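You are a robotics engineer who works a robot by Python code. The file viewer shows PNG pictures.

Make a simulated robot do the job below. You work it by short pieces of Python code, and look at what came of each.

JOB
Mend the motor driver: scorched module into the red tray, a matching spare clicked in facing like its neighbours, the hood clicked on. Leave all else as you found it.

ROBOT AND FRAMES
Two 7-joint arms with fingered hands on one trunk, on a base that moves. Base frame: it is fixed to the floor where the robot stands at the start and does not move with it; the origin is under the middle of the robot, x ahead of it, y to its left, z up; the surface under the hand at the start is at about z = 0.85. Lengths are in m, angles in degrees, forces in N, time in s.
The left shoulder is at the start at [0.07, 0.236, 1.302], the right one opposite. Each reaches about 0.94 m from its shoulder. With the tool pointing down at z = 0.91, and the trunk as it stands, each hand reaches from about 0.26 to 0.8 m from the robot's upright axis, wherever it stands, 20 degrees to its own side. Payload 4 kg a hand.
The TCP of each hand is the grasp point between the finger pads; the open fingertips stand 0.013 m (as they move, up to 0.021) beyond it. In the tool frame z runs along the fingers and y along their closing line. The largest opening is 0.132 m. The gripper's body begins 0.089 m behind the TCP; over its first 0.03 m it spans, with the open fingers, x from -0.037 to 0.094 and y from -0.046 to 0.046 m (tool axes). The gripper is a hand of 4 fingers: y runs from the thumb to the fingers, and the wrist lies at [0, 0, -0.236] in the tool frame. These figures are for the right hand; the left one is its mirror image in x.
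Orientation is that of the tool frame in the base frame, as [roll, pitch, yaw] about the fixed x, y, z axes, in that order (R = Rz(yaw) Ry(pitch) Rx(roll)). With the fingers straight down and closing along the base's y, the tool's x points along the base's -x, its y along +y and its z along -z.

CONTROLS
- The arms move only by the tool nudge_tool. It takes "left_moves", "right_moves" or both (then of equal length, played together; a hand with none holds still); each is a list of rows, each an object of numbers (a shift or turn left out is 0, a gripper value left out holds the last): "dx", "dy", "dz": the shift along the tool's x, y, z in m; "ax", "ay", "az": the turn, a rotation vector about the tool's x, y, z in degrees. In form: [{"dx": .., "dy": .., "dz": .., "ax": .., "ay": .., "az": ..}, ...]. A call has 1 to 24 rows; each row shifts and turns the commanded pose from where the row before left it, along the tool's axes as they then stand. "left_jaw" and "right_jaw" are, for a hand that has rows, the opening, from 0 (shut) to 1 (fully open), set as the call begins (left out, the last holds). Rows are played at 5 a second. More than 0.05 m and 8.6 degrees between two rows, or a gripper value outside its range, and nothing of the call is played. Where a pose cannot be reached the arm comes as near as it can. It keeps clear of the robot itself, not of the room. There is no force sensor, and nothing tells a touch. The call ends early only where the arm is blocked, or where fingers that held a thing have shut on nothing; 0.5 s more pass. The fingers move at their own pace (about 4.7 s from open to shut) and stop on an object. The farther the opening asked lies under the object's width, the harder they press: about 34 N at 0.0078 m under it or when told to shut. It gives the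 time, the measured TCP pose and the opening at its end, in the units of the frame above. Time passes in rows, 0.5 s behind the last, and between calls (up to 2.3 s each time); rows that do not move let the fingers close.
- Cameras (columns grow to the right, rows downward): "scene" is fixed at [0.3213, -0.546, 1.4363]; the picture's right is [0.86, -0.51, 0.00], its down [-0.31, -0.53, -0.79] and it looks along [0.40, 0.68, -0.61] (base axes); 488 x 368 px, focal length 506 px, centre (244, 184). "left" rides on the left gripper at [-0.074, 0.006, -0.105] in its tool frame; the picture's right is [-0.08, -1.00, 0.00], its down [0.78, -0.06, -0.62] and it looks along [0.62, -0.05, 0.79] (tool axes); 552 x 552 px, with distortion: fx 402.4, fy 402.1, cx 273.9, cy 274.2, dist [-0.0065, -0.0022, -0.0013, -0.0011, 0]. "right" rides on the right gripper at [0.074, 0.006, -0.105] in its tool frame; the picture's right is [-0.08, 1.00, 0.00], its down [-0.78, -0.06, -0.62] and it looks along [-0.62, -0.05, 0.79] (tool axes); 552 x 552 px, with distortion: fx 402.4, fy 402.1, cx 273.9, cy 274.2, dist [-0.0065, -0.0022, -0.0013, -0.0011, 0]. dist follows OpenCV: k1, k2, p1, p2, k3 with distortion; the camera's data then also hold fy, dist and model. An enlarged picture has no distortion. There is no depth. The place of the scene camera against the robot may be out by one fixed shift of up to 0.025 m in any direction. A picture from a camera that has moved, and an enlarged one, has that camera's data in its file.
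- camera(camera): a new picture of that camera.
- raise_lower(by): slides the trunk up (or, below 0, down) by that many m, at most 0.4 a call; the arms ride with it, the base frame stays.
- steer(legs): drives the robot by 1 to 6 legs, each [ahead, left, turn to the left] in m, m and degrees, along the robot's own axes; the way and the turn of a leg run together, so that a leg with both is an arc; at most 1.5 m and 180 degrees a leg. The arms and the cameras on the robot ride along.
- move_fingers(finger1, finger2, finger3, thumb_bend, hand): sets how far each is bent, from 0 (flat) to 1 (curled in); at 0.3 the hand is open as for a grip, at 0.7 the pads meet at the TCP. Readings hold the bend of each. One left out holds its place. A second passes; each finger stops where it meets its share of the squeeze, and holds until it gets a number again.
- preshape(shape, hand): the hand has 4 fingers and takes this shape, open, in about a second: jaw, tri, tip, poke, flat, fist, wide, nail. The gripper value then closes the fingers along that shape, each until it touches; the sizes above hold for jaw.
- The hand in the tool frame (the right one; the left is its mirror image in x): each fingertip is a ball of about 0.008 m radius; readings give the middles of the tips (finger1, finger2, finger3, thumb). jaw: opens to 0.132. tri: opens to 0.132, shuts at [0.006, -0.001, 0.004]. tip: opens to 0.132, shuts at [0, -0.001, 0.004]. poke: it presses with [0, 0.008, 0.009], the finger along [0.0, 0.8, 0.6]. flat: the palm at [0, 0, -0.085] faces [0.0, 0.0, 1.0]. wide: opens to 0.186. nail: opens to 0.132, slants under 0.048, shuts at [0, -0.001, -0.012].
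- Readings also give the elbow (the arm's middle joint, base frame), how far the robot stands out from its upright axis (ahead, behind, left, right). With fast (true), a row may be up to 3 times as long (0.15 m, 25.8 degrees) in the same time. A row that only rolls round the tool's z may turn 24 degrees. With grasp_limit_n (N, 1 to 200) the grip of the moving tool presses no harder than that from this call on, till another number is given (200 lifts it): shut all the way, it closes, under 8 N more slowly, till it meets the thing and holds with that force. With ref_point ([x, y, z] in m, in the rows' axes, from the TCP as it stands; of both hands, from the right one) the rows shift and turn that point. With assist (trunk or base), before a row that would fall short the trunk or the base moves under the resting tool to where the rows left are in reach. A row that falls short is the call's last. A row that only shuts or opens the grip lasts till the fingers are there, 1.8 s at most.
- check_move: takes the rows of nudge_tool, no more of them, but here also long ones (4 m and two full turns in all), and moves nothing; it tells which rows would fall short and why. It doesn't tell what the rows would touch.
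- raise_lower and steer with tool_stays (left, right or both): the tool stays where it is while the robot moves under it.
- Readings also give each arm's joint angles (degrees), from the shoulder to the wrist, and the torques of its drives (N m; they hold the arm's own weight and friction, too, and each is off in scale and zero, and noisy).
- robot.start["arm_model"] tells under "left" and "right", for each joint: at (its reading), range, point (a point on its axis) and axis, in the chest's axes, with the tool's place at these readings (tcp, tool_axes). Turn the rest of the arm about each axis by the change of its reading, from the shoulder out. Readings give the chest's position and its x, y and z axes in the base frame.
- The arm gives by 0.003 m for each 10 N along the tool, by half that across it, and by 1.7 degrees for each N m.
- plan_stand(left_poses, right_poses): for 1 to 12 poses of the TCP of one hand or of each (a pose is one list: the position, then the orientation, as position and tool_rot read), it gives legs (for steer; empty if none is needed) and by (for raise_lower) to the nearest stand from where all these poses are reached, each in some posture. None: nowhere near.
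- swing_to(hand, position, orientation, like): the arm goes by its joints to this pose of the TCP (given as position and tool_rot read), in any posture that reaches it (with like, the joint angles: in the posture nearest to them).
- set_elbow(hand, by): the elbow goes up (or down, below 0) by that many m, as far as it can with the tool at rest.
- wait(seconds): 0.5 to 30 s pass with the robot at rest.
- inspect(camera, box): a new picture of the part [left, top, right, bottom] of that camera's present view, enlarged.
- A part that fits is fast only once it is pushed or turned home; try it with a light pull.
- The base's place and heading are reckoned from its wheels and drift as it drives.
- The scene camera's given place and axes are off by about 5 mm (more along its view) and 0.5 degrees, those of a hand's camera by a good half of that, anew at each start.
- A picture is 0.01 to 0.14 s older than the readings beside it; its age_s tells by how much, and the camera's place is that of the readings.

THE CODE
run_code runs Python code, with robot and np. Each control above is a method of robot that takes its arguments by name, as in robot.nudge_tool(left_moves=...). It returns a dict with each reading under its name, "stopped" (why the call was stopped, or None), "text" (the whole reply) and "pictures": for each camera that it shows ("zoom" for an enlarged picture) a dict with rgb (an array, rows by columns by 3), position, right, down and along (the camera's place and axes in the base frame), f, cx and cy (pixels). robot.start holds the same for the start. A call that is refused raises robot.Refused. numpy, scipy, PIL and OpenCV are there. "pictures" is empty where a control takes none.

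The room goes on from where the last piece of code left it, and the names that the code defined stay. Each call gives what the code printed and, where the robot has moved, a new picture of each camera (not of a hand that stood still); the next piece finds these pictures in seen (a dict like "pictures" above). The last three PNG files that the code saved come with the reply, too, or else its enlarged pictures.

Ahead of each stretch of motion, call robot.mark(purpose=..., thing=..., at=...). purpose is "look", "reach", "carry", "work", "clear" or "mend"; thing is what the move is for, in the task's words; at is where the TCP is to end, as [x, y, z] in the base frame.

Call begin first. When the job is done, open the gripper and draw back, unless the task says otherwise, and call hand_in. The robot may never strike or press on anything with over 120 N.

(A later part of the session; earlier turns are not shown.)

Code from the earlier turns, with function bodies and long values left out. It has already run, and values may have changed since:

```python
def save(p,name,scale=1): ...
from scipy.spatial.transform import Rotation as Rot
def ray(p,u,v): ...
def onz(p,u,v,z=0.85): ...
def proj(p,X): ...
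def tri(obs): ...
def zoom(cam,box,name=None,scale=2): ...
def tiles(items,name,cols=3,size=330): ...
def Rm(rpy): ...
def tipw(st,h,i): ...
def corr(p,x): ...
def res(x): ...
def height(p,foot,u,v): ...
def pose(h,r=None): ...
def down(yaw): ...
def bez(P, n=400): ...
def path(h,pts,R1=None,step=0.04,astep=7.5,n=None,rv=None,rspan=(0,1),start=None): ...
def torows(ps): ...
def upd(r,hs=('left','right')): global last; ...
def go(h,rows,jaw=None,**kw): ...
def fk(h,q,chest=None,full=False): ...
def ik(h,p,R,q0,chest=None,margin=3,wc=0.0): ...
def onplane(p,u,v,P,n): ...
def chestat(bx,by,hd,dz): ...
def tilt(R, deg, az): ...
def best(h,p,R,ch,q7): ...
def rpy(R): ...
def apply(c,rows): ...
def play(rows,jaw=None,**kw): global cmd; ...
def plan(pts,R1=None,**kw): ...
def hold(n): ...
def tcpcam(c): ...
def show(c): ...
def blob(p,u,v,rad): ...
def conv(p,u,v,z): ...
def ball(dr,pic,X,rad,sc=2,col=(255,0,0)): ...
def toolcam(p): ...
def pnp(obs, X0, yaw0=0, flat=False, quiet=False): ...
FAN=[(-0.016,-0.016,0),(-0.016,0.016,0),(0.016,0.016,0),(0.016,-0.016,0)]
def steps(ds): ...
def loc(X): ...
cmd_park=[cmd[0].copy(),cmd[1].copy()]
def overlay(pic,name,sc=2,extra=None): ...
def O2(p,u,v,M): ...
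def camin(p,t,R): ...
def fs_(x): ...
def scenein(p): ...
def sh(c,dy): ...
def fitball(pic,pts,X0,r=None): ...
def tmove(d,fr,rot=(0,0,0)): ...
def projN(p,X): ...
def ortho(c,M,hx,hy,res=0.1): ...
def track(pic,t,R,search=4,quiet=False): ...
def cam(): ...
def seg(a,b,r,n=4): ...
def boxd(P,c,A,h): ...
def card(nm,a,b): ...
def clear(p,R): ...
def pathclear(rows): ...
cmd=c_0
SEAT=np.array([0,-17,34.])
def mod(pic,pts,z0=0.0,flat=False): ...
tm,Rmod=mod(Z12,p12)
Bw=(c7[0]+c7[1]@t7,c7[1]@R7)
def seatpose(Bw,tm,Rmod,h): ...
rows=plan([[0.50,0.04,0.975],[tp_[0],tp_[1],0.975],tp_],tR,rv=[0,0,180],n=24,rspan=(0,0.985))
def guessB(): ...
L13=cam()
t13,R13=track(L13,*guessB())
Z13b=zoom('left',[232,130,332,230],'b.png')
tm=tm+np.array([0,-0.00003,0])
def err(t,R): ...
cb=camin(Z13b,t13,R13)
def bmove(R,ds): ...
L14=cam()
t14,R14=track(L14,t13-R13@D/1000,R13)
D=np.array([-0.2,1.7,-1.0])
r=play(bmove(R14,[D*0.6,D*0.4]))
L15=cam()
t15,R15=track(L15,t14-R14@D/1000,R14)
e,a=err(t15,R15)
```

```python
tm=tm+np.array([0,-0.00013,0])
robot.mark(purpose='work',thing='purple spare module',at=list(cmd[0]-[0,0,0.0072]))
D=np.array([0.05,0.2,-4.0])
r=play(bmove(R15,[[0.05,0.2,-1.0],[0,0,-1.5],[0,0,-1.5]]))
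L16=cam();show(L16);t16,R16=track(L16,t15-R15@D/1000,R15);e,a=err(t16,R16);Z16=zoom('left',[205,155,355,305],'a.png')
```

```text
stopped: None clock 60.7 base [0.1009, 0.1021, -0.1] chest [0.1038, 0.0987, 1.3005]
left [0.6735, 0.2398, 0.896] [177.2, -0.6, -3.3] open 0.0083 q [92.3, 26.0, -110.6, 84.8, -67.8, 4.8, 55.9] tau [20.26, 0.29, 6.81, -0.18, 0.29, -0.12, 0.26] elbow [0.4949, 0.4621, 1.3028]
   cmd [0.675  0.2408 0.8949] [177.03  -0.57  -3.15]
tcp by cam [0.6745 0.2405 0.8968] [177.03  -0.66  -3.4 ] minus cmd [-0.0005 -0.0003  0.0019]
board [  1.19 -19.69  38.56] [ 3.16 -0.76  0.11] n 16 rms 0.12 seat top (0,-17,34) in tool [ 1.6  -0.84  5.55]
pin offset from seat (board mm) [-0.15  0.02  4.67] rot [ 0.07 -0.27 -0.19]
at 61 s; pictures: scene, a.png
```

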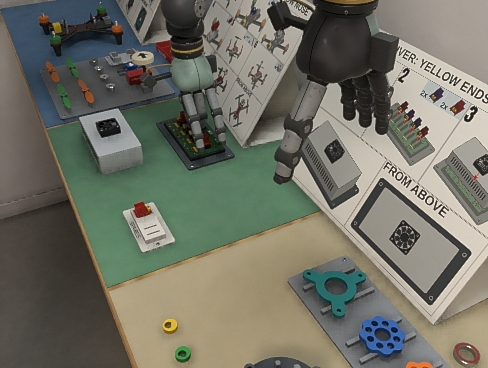

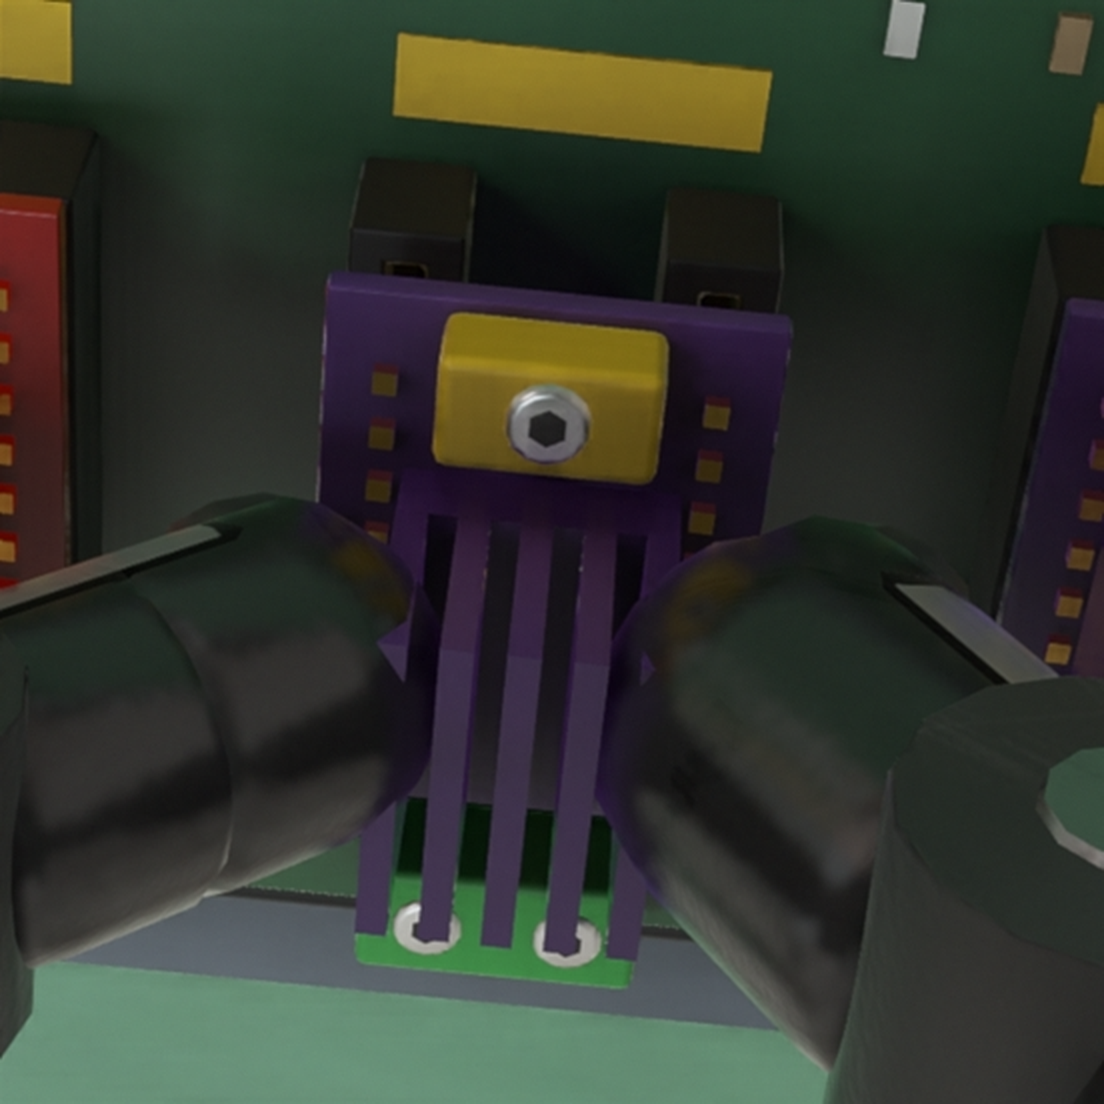

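```python
tm,Rmod=mod(Z16,dict(pA=(326,288),pB=(793,336),scr=(547,428),l0=(384.5,384),r0=(716,417),l1=(381.5,437),r1=(708.5,470),l2=(378,490),r2=(701,521),sD=(357,933),sC=(636,960),fm=(496,946),fn=(525,656)));err(t16,R16)
D=np.array([0,0,-3.0])
r=play(bmove(R16,[D/2,D/2]))
L17=cam();show(L17);t17,R17=track(L17,t16-R16@D/1000,R16);e,a=err(t17,R17);Z17=zoom('left',[205,155,355,305],'a.png')
```

```text
pose mm [ 1.5  -0.47  0.76] rot [ 3.19 -0.27  0.22] rms px 0.18
pin offset from seat (board mm) [ 0.05 -0.09  4.81] rot [ 0.03 -0.49 -0.1 ]
stopped: None clock 61.4 base [0.1009, 0.1021, -0.1] chest [0.1037, 0.0983, 1.3001]
left [0.6744, 0.2399, 0.8946] [177.2, -0.7, -3.3] open 0.0084 q [92.1, 25.9, -110.6, 84.5, -67.6, 4.7, 55.8] tau [18.41, 0.03, 6.0, -0.02, 0.43, -0.08, 0.22] elbow [0.4947, 0.4598, 1.3018]
   cmd [0.675  0.2408 0.8919] [177.03  -0.57  -3.15]
tcp by cam [0.6752 0.2396 0.8956] [177.05  -0.71  -3.3 ] minus cmd [ 0.0002 -0.0012  0.0037]
board [  0.97 -19.72  37.3 ] [ 3.15 -0.76  0.11] n 17 rms 0.14 seat top (0,-17,34) in tool [ 1.37 -0.88  4.29]
pin offset from seat (board mm) [ 0.29 -0.2   3.55] rot [ 0.04 -0.49 -0.1 ]
at 61 s; pictures: scene, a.png
```

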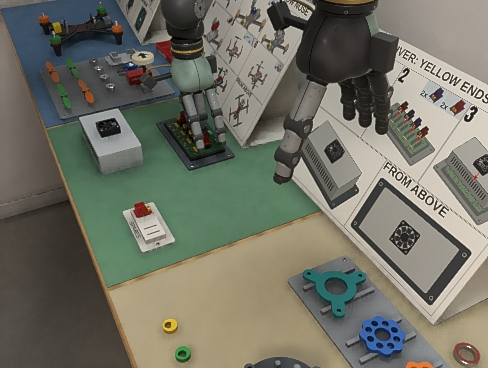

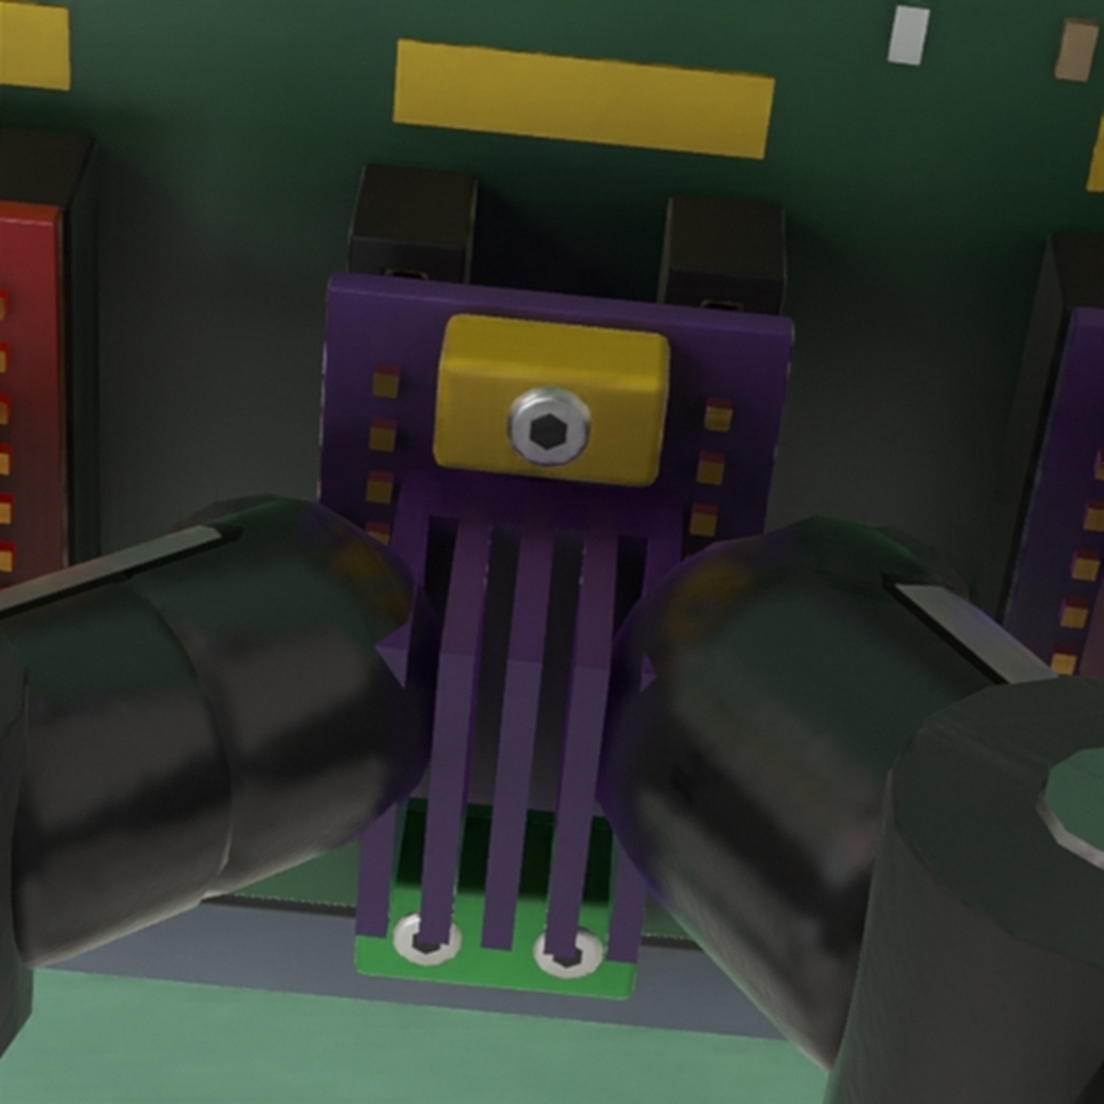

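```python
D=np.array([-0.1,0.1,-4.5])
r=play(bmove(R17,[D/3]*3))
L18=cam();show(L18);t18,R18=track(L18,t17-R17@D*0.7/1000,R17);e,a=err(t18,R18);Z18=zoom('left',[205,155,355,305],'a.png')
```

```text
stopped: None clock 62.5 base [0.1009, 0.1021, -0.1] chest [0.1036, 0.0983, 1.3]
left [0.6755, 0.2399, 0.89] [176.9, -0.7, -3.2] open 0.0085 q [91.7, 25.8, -110.7, 84.1, -67.3, 4.5, 55.6] tau [17.69, -0.71, 5.26, -0.17, 0.42, -0.09, 0.24] elbow [0.4962, 0.4605, 1.3001]
   cmd [0.6749 0.2409 0.8874] [177.03  -0.57  -3.15]
tcp by cam [0.677  0.2396 0.8917] [177.01  -0.66  -3.29] minus cmd [ 0.0022 -0.0013  0.0043]
board [  0.78 -19.49  33.39] [ 3.21 -0.77  0.09] n 18 rms 0.14 seat top (0,-17,34) in tool [ 1.2  -0.62  0.4 ]
pin offset from seat (board mm) [ 0.52 -0.18 -0.35] rot [-0.02 -0.5  -0.12]
at 62 s; pictures: scene, left, a.png
```

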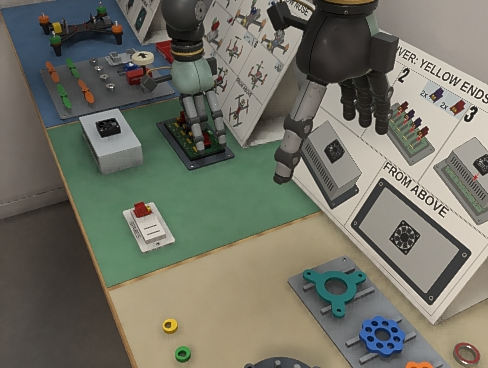

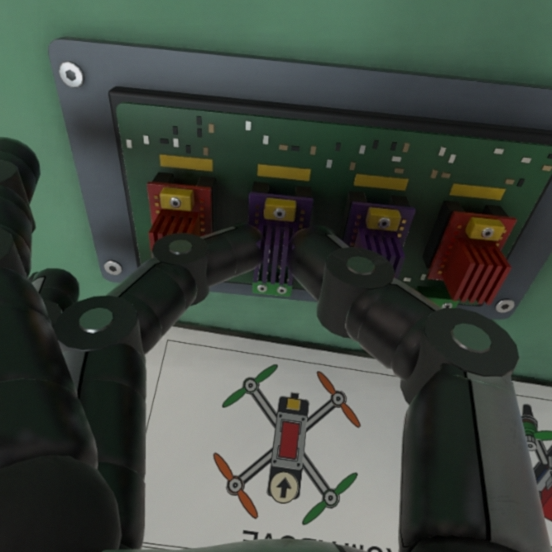

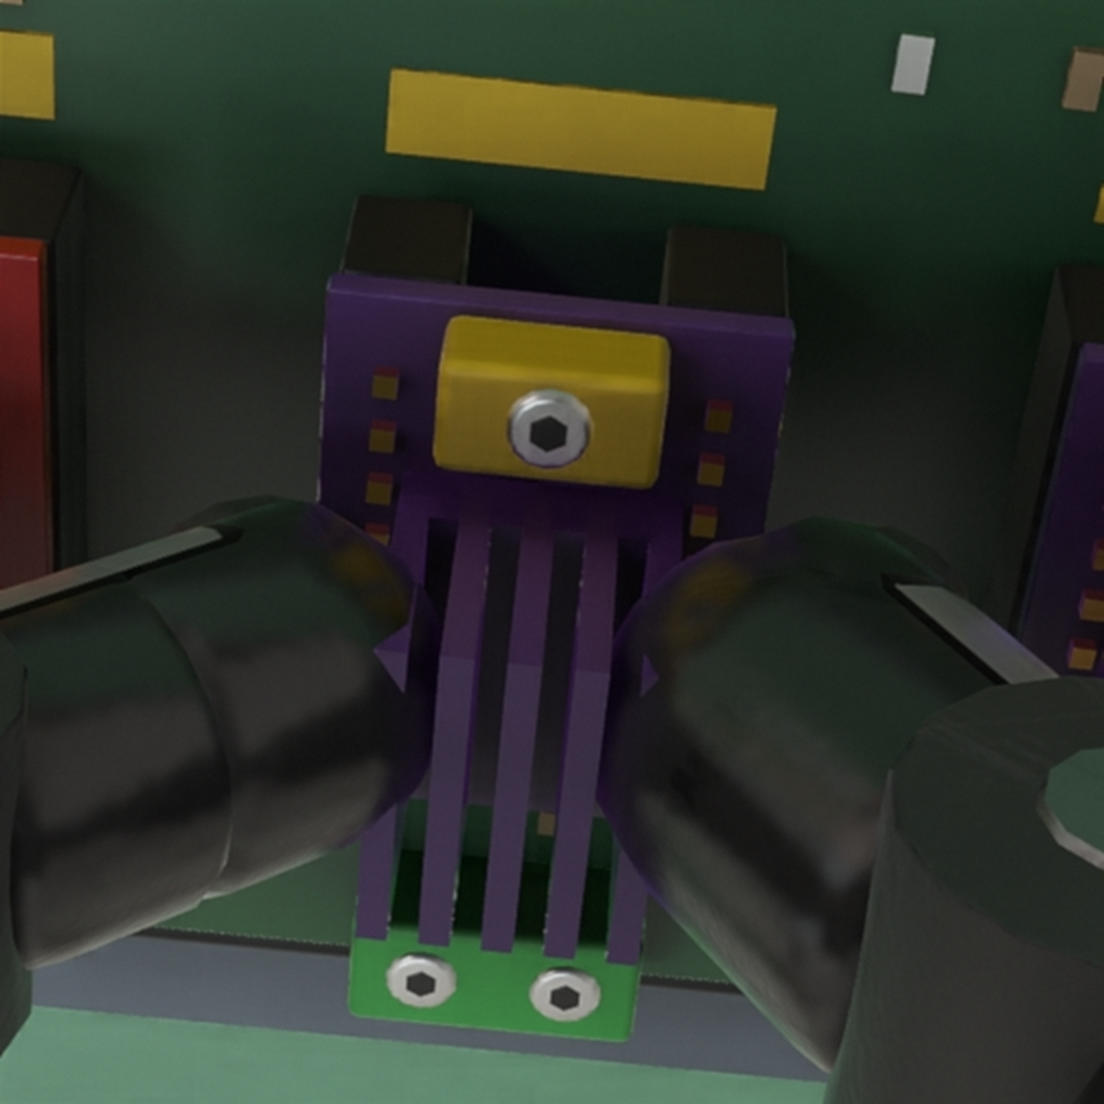

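```python
tm,Rmod=mod(Z18,dict(pA=(326,291),pB=(795,339),scr=(548,433),l0=(385,387),r0=(718,420),l1=(382,440),r1=(710.5,473),l2=(378.5,492),r2=(703,525),sD=(357,938),sC=(636,965),fm=(496.5,951),fn=(525,663)));err(t18,R18)
r=play(bmove(R18,[[0,0,-1.5]]))
L19=cam();t19,R19=track(L19,t18,R18);e,a=err(t19,R19)
r=play(bmove(R18,[[0,0,3.0],[0,0,2.3],[0,0,1.0]]))
L20=cam();show(L20);t20,R20=track(L20,t18,R18);e,a=err(t20,R20);Z20=zoom('left',[205,155,355,305],'a.png')
```

```text
pose mm [ 1.47 -0.47  0.23] rot [ 3.35 -0.97  0.18] rms px 0.17
pin offset from seat (board mm) [ 0.18 -0.08  0.18] rot [ 0.14  0.2  -0.09]
stopped: None clock 62.9 base [0.1009, 0.1021, -0.1] chest [0.1034, 0.0983, 1.3001]
left [0.6754, 0.2399, 0.8897] [176.9, -0.7, -3.2] open 0.0089 q [91.7, 25.8, -110.7, 84.1, -67.3, 4.5, 55.5] tau [16.92, 0.02, 5.36, 0.06, 0.44, 0.06, 0.16] elbow [0.4962, 0.4605, 1.3001]
   cmd [0.6748 0.2409 0.8859] [177.03  -0.57  -3.15]
board [  0.8  -19.48  32.95] [ 3.2  -0.84  0.1 ] n 18 rms 0.14 seat top (0,-17,34) in tool [ 1.26 -0.61 -0.04]
pin offset from seat (board mm) [ 0.17 -0.09 -0.26] rot [ 0.15  0.12 -0.08]
stopped: None clock 63.6 base [0.1009, 0.102, -0.1] chest [0.105, 0.0995, 1.2996]
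left [0.6754, 0.2402, 0.8904] [177.0, -0.5, -3.3] open 0.0086 q [92.8, 25.7, -112.0, 84.8, -66.5, 5.4, 56.3] tau [24.16, 1.87, 7.68, -0.86, -0.66, -0.23, 0.2] elbow [0.4934, 0.4584, 1.303]
   cmd [0.6749 0.2409 0.8922] [177.03  -0.57  -3.15]
tcp by cam [0.676  0.2399 0.8921] [177.05  -0.64  -3.32] minus cmd [ 0.0011 -0.001  -0.0001]
board [  0.95 -19.23  33.75] [ 3.22 -0.69  0.11] n 18 rms 0.11 seat top (0,-17,34) in tool [ 1.32 -0.35  0.77]
pin offset from seat (board mm) [0.02 0.2  0.53] rot [ 0.13  0.27 -0.08]
at 64 s; pictures: scene, a.png
```

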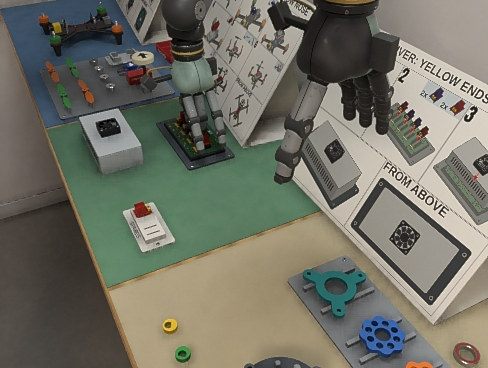

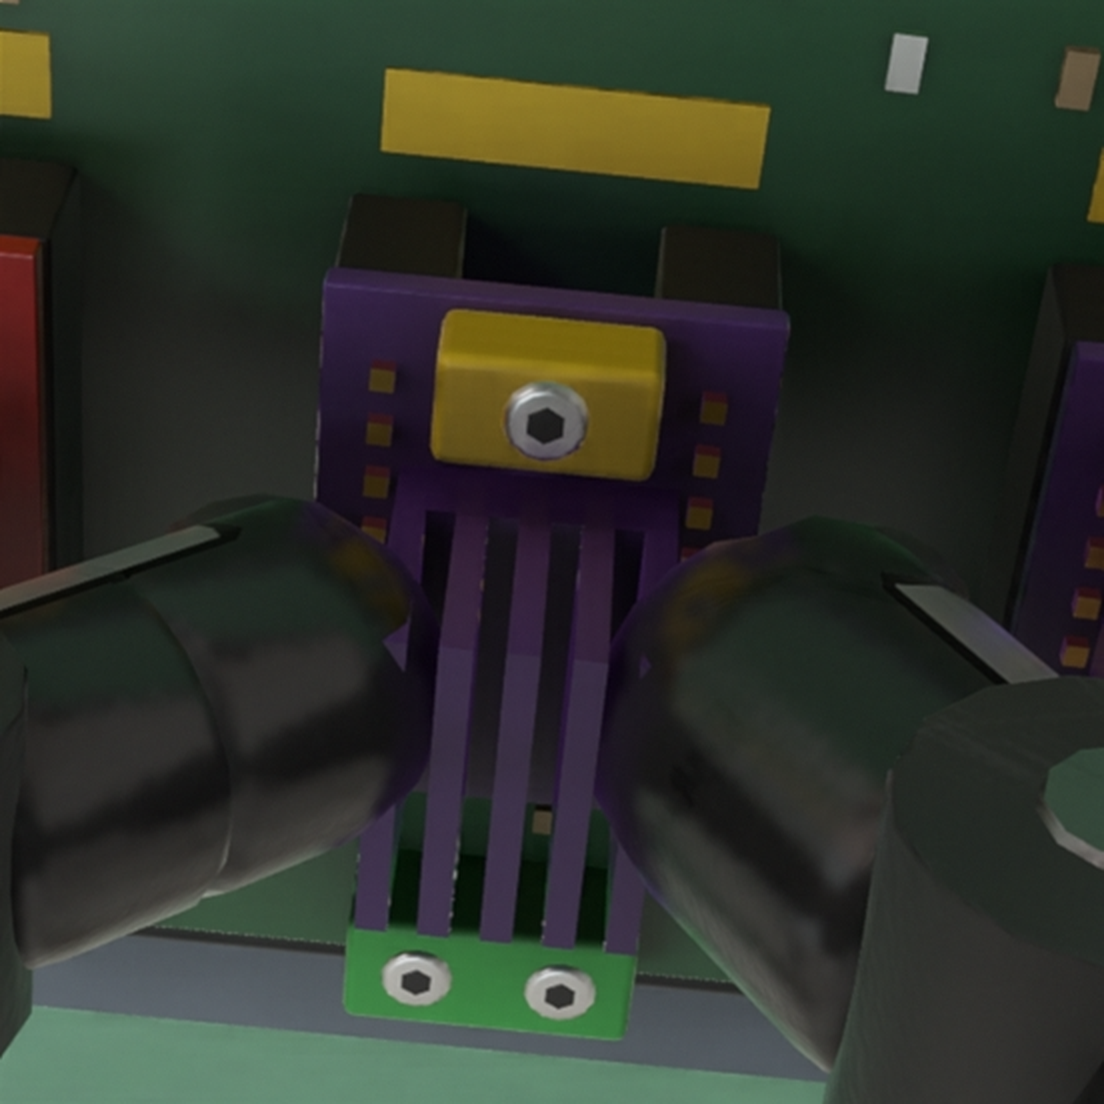

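```python
tm,Rmod=mod(Z20,dict(pA=(324,284),pB=(790,331),scr=(545,425),l0=(382,380),r0=(713,412),l1=(379,433),r1=(706,465),l2=(376,485),r2=(699,517),sD=(356,929),sC=(634,955),fm=(495.5,941),fn=(523,653)));err(t20,R20)
r=play(bmove(R18,[[0,0,0.8]]))
L21=cam();t21,R21=track(L21,t20,R20);e,a=err(t21,R21);Z21=zoom('left',[205,155,355,305],'a.png')
```

```text
pose mm [ 1.5  -0.4   1.01] rot [ 3.05 -0.72  0.16] rms px 0.16
pin offset from seat (board mm) [ 0.17 -0.04 -0.25] rot [-0.17  0.02 -0.06]
stopped: None clock 64.0 base [0.1009, 0.102, -0.1] chest [0.1051, 0.0993, 1.2997]
left [0.6752, 0.2402, 0.8905] [177.0, -0.5, -3.2] open 0.0085 q [92.8, 25.8, -112.0, 84.9, -66.6, 5.3, 56.4] tau [23.53, 1.16, 8.03, -0.35, -0.57, 0.0, 0.26] elbow [0.4934, 0.4584, 1.303]
   cmd [0.6749 0.2409 0.893 ] [177.03  -0.57  -3.15]
board [  1.05 -19.26  33.82] [ 3.17 -0.69  0.12] n 18 rms 0.14 seat top (0,-17,34) in tool [ 1.42 -0.41  0.81]
pin offset from seat (board mm) [ 0.07 -0.07 -0.2 ] rot [-0.12  0.03 -0.05]
at 64 s; pictures: scene, a.png
```

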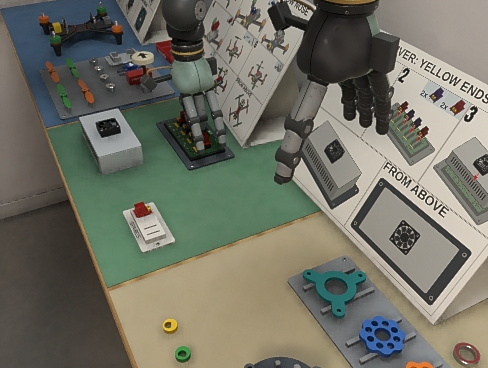

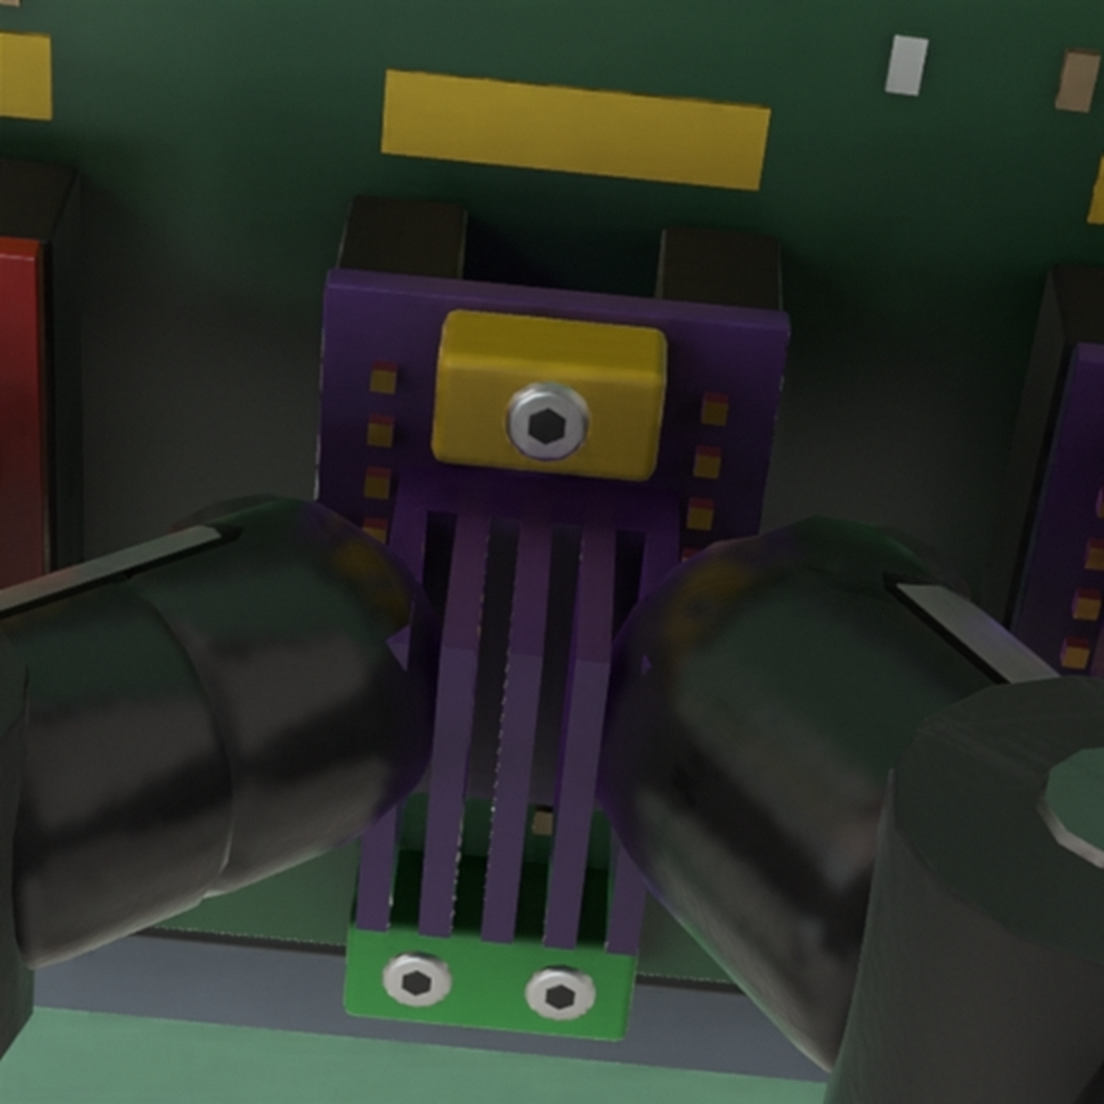

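```python
robot.mark(purpose='clear',thing='purple spare module',at=list(cmd[0]+[0,0,0.04]))
r=play(hold(1),jaw=0.109);print(r['left_fingertips'])
if r['left_opening']>0.0128:
    r=play(bmove(R18,[[0,0,3],[0,0,5],[0,0,9],[0,0,13],[0,0,10]]));print(r['left_fingertips'])
L22=cam();t22,R22=track(L22,*guessB());Z22a=zoom('left',[160,120,330,290],'a.png');Z22b=zoom('left',[315,125,485,295],'b.png');Zfull=zoom('scene',[152,102,240,172],'c.png')
```

```text
stopped: None clock 65.1 base [0.1009, 0.1021, -0.1] chest [0.1048, 0.0994, 1.2998]
left [0.6749, 0.2403, 0.8925] [177.0, -0.6, -3.2] open 0.0141 q [92.9, 25.8, -112.0, 85.0, -66.7, 5.3, 56.4] tau [23.09, 0.24, 7.29, -0.8, -0.27, -0.13, 0.22] elbow [0.4934, 0.4584, 1.303]
   cmd [0.6749 0.2409 0.893 ] [177.03  -0.57  -3.15]
[[-0.0236, 0.082, 0.0037], [-0.0001, 0.0142, 0.0053], [0.0231, 0.0785, 0.003], [0.0005, -0.014, 0.0029]]
stopped: None clock 66.6 base [0.1009, 0.1021, -0.1] chest [0.1045, 0.0998, 1.2998]
left [0.6735, 0.2407, 0.9324] [177.0, -0.6, -3.2] open 0.016 q [96.4, 27.0, -109.8, 87.7, -70.5, 7.3, 57.6] tau [21.83, -0.61, 7.78, -0.98, 0.22, 0.07, 0.19] elbow [0.4931, 0.4675, 1.3256]
   cmd [0.675  0.2407 0.933 ] [177.03  -0.57  -3.15]
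[[-0.0223, 0.1003, -0.0095], [-0.0001, 0.0142, 0.0053], [0.0234, 0.1005, -0.0108], [0.0003, -0.0175, 0.0028]]
board [  2.13 -20.9   75.15] [ 3.12 -0.67  0.15] n 20 rms 0.1 seat top (0,-17,34) in tool [ 2.48 -2.08 42.13]
at 67 s; pictures: scene, left, a.png, b.png, c.png
```

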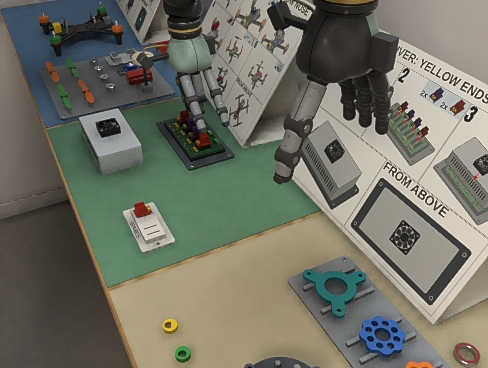

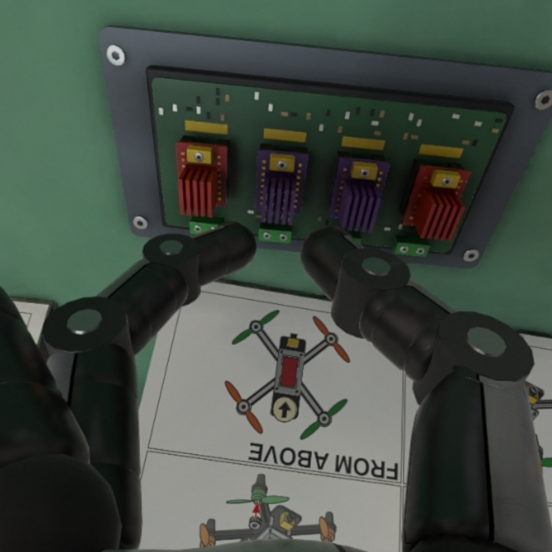

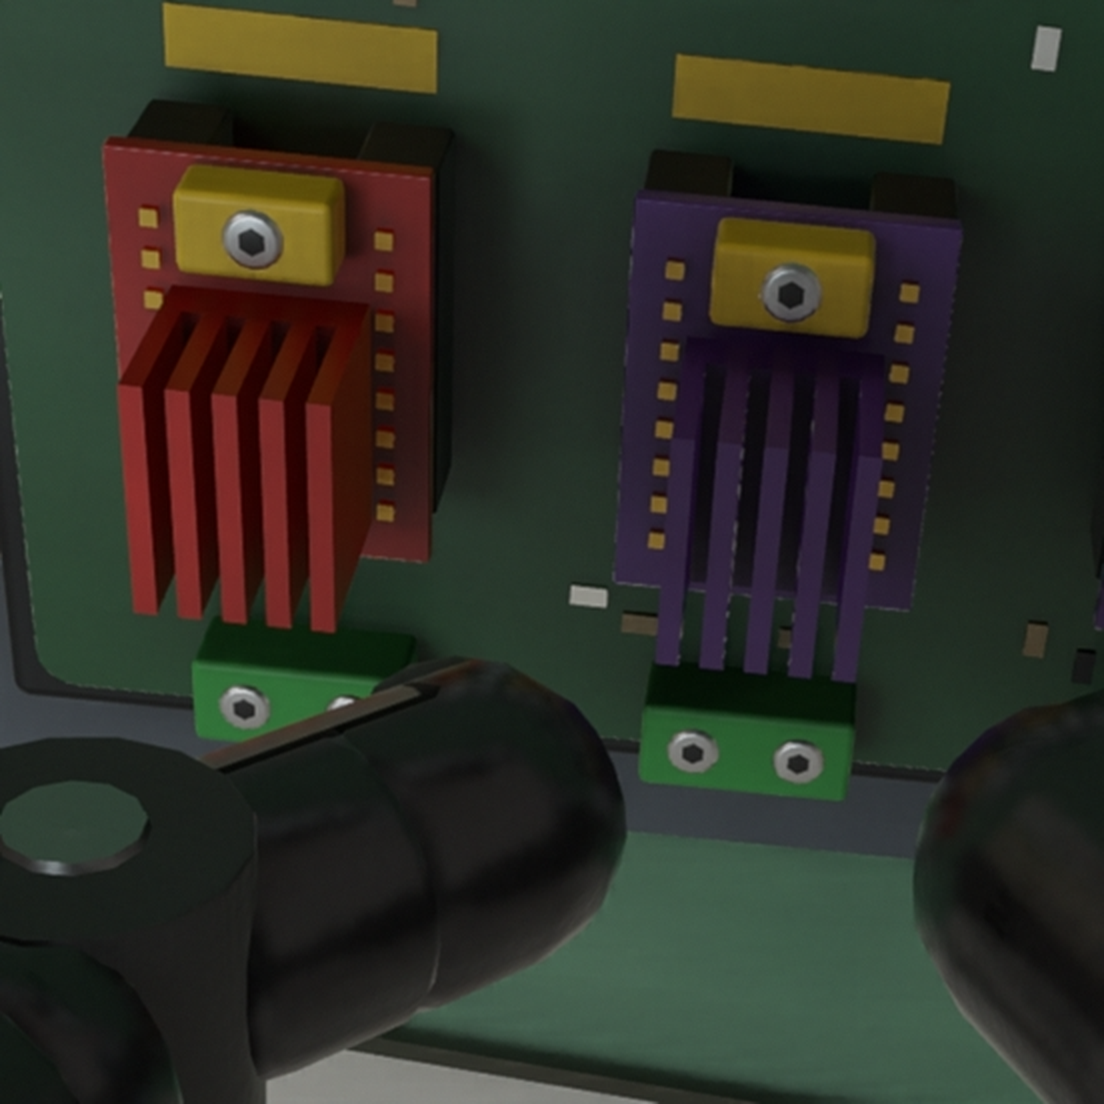

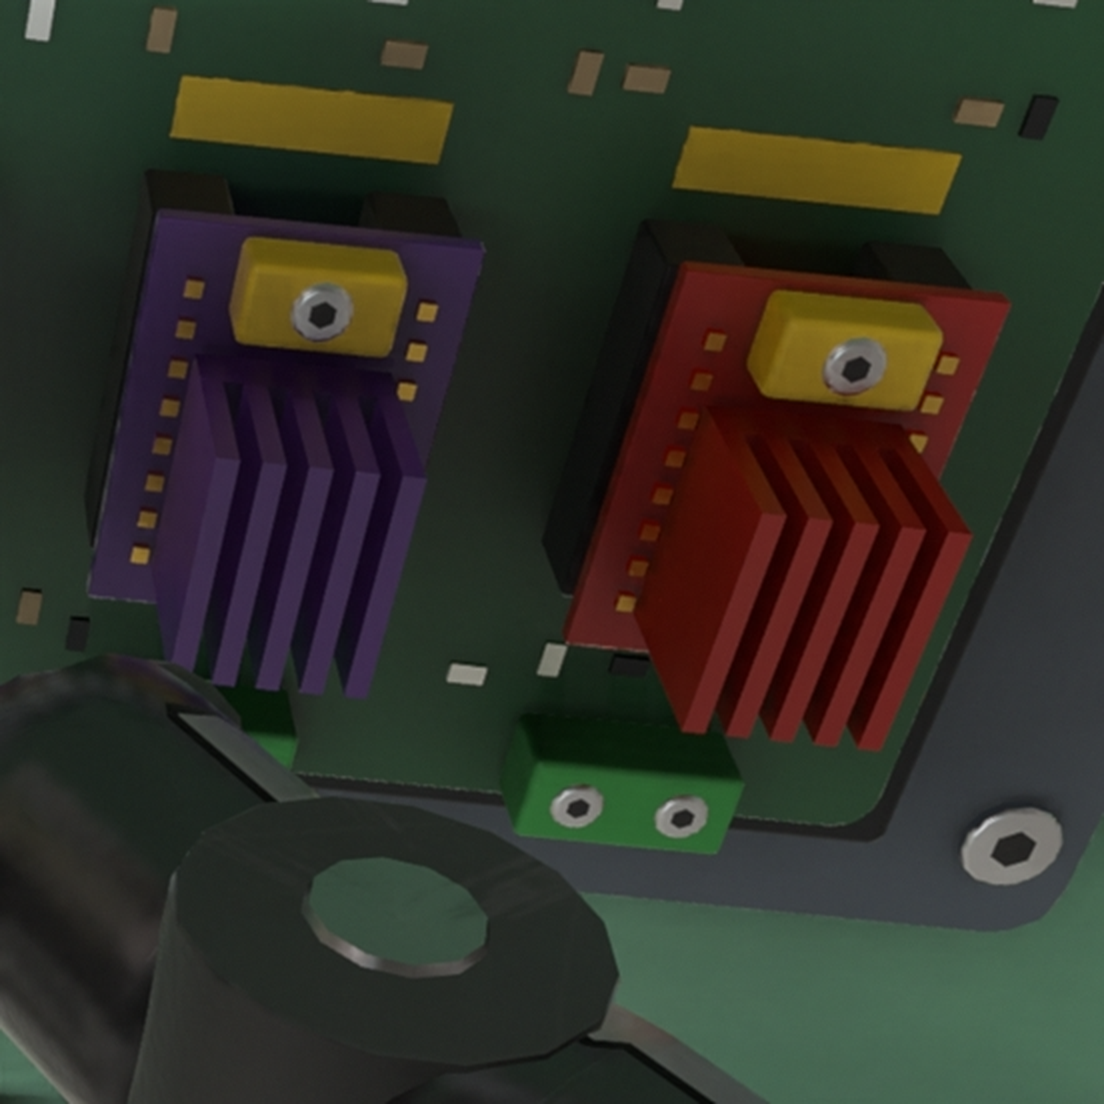

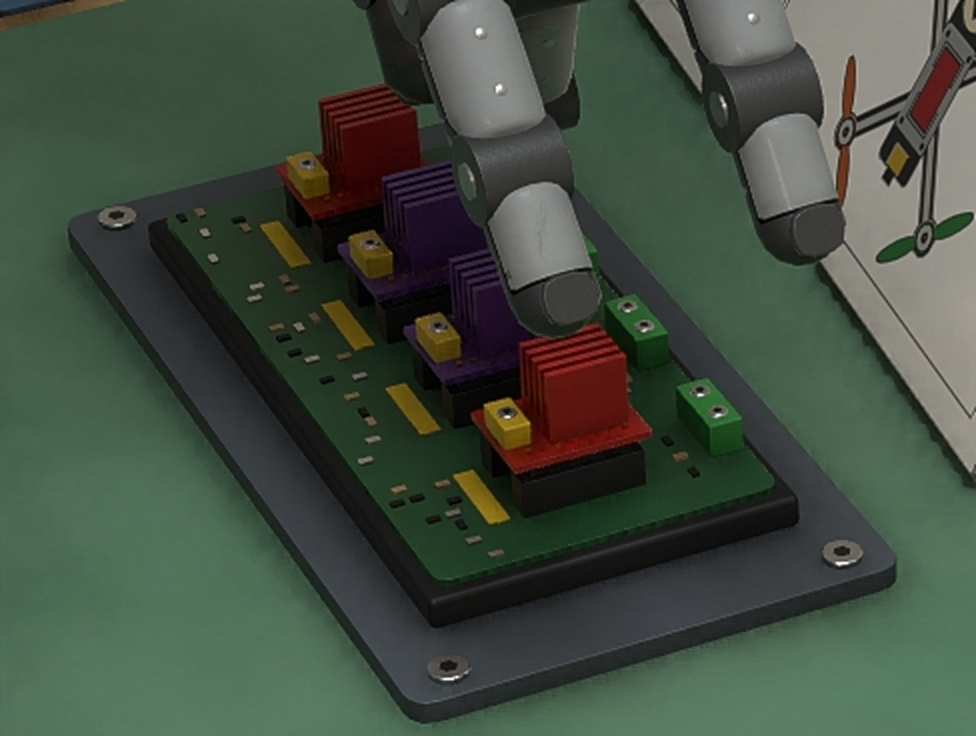

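```python
ca,cb_,cs_=camin(Z22a,t22,R22),camin(Z22b,t22,R22),scenein(Zfull)
for nm,(c,u,v),(us,vs) in [('tr1',(ca,251,242),(507,412.5)),('tr2',(ca,791,294),(437,326.5)),('tr3',(cb_,322,314),(370,243.5)),('tr4',(cb_,856,369),(307,163))]:
    X,e=tri([(c,u/2,v/2),(cs_,us/2,vs/2)]);print(nm,(X*1000).round(2),round(e[0]*1000,2))
for pic,pts in [(Z22a,dict(pA=(103,147),pB=(433,178),pC=(429,562),scr=(251,242),l0=(148,218),r0=(384,242),l2=(153,300),r2=(384,323),sA=(120,384),sB=(331,405),sD=(134,613),sC=(335,632))),
  (Z22a,dict(pA=(635,201),pB=(963,232),pC=(911,611),pD=(614,583),scr=(791,294),l0=(675,271),r0=(909,294),l2=(669.5,352),r2=(899,375),l7=(656,540),sD=(656,664),sC=(857,683))),
  (Z22b,dict(pA=(157,220),pB=(486,251),pD=(89,597),scr=(322,314),l0=(194,289),r0=(427,313),l2=(178,370),r2=(406,393),l7=(140.5,556),sC=(365,699),sB=(425,479))),
  (Z22b,dict(pA=(686,271),pB=(1010,303),pD=(569,642),scr=(856,369),l0=(716,342),r0=(948,365),l2=(689,422),l7=(626,604),sD=(683,731),sC=(882,752),sB=(971,534),sA=(763,513)))]:
    t_,R_=mod(pic,pts,0.042);print('   in board',(R22.T@(t_-t22)*1000).round(2),np.degrees(Rot.from_matrix(R22.T@R_).as_rotvec()).round(2))
```

```text
tr1 [-10.66 -51.1   24.34] 0.07
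tr2 [-10.71 -17.04  24.14] 0.08
tr3 [-10.84  17.01  24.16] 0.05
tr4 [-10.79  50.97  24.44] 0.01
pose mm [ 2.65 31.82 44.15] rot [ 2.53 -1.23  0.47] rms px 0.16
   in board [  0.27 -50.95  33.83] [-0.59  0.55 -0.34]
pose mm [ 2.69 -2.16 42.28] rot [ 2.84 -0.86  0.06] rms px 0.14
   in board [  0.21 -16.93  33.85] [-0.28  0.19  0.09]
pose mm [  2.45 -35.91  40.11] rot [ 3.6  -0.53 -0.1 ] rms px 0.15
   in board [-0.13 16.89 34.17] [ 0.48 -0.13  0.26]
pose mm [  2.77 -70.16  38.68] rot [ 3.18 -0.69  0.  ] rms px 0.2
   in board [ 0.1  51.17 33.74] [0.06 0.02 0.15]
at 67 s; pictures: none, as the robot has not moved
```

```python
PK=cmd_park[0]+cmd_park[1]@np.array([0,0.0027,0])
robot.mark(purpose='reach',thing='hood',at=list(PK))
r=upd(robot.preshape(shape='jaw',hand='left'),('left',));print(r['left_fingertips'])
rows=plan([[0.66,0.25,0.975],[PK[0],PK[1],0.985],PK+[0,0,0.035]],cmd_park[1],rspan=(0,0.85),astep=8.4)
ck=robot.check_move(left_moves=rows)['text'];print(len(rows),ck)
if ck.startswith('every'):
    r=play(rows,jaw=0.8,grasp_limit_n=200);print(r['left_fingertips'])
    Z23=zoom('left',[180,160,370,350],'a.png');show(Z23)
```

```text
stopped: None clock 67.5 base [0.1009, 0.1021, -0.1] chest [0.1047, 0.0997, 1.2998]
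left [0.6734, 0.2406, 0.932] [177.0, -0.5, -3.2] open 0.1315 q [96.4, 27.0, -109.8, 87.6, -70.5, 7.3, 57.6] tau [22.59, -0.32, 7.86, -0.69, 0.2, -0.05, 0.21] elbow [0.4931, 0.4675, 1.3256]
[[-0.0231, 0.0728, 0.0078], [-0.0002, 0.0706, 0.006], [0.0228, 0.0755, 0.0047], [-0.0009, -0.0708, 0.0061]]
15 every row is in reach
left fingertips at the last pose, as now bent (base frame): [[0.445, 0.337, 0.911], [0.446, 0.314, 0.912], [0.44, 0.291, 0.913], [0.588, 0.306, 0.912]]
stopped: None clock 70.9 base [0.1009, 0.1021, -0.1] chest [0.1026, 0.1001, 1.3007]
left [0.5163, 0.3099, 0.9184] [-180.0, -0.1, -93.2] open 0.1037 q [102.8, 44.0, -120.3, 123.7, -67.1, -4.0, -16.9] tau [16.52, -0.58, 6.94, 0.78, 0.16, -0.08, 0.24] elbow [0.4331, 0.5588, 1.3465]
   cmd [0.5173 0.3102 0.9185] [180.    -0.   -93.35]
[[-0.023, 0.0592, 0.0052], [0.0, 0.0602, 0.0043], [0.0233, 0.0614, 0.0048], [-0.0001, -0.0621, 0.0048]]
tcp by cam [0.5178 0.3096 0.9186] [179.93  -0.12 -93.34] minus cmd [ 0.0005 -0.0006  0.0001]
at 71 s; pictures: scene, left, a.png
```

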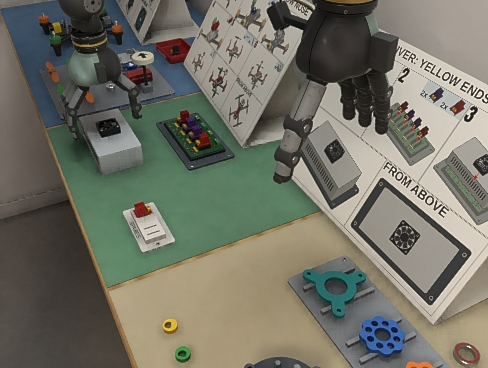

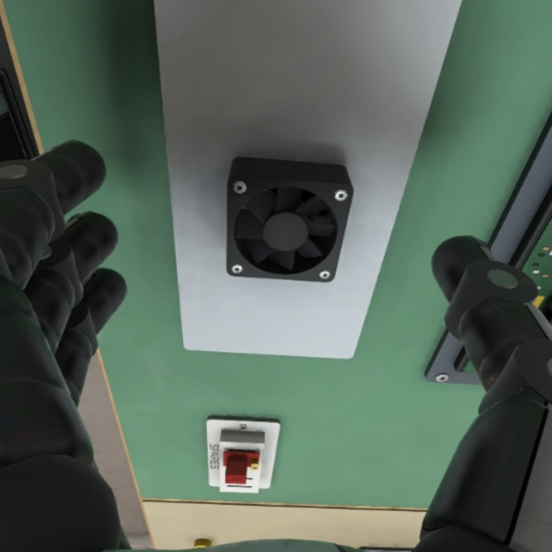

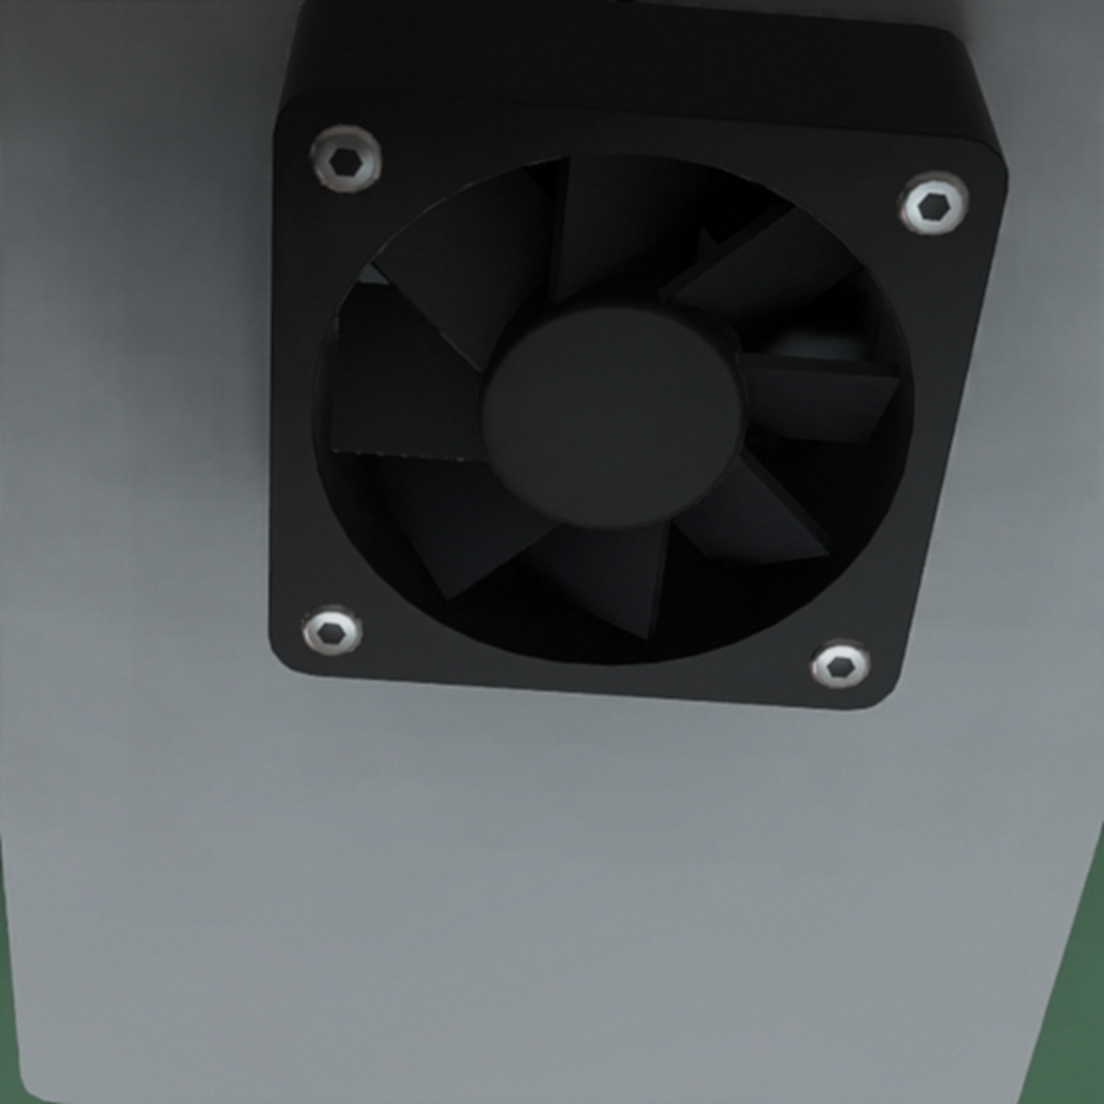

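```python
def fan(pic,uv,z=-0.03): return pnp([(pic,u/2,v/2,M) for (u,v),M in zip(uv,FAN)],[0,0,z])
th_,Rh_=fan(Z23,[(345,162),(934,206),(841,667),(331,632)],0.01)
d=(th_-np.array([-0.0004,-0.0018,-0.0262]))*1000;print(d)
r=play(tmove(d,[0.2,0.35,0.3,0.15],rot=(0,0,0)))
r=play(hold(3),jaw=0.5);print(r['left_fingertips'])
Z24=zoom('left',[185,210,375,400],'a.png');show(Z24)
```

```text
pose mm [-1.2  -3.75 10.41] rot [ 0.41 -0.22  0.07] rms px 0.04
[-0.798  -1.9524 36.6111]
stopped: None clock 72.0 base [0.1009, 0.1021, -0.1] chest [0.1027, 0.1001, 1.3004]
left [0.5186, 0.3112, 0.8819] [179.9, -0.1, -93.1] open 0.1037 q [98.9, 42.5, -122.9, 120.2, -63.3, -7.5, -19.2] tau [17.58, -0.36, 6.89, 1.18, 0.18, -0.14, 0.2] elbow [0.4416, 0.5514, 1.3265]
   cmd [0.5193 0.3108 0.8819] [180.    -0.   -93.35]
stopped: None clock 73.6 base [0.1009, 0.1021, -0.1] chest [0.1027, 0.1, 1.3004]
left [0.52, 0.3116, 0.8831] [-179.9, -0.1, -93.1] open 0.0752 q [99.0, 42.6, -122.9, 120.3, -63.2, -7.5, -19.2] tau [16.94, -1.33, 6.78, 0.74, -0.02, 0.05, 0.27] elbow [0.4416, 0.5514, 1.3265]
   cmd [0.5193 0.3108 0.8819] [180.    -0.   -93.35]
[[-0.0231, 0.0441, 0.0052], [0.0001, 0.0444, 0.0051], [0.0238, 0.0441, 0.0048], [-0.0001, -0.0504, 0.0039]]
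tcp by cam [0.5216 0.3104 0.8836] [-179.98   -0.09  -93.26] minus cmd [ 0.0023 -0.0004  0.0017]
at 74 s; pictures: scene, left, a.png
```

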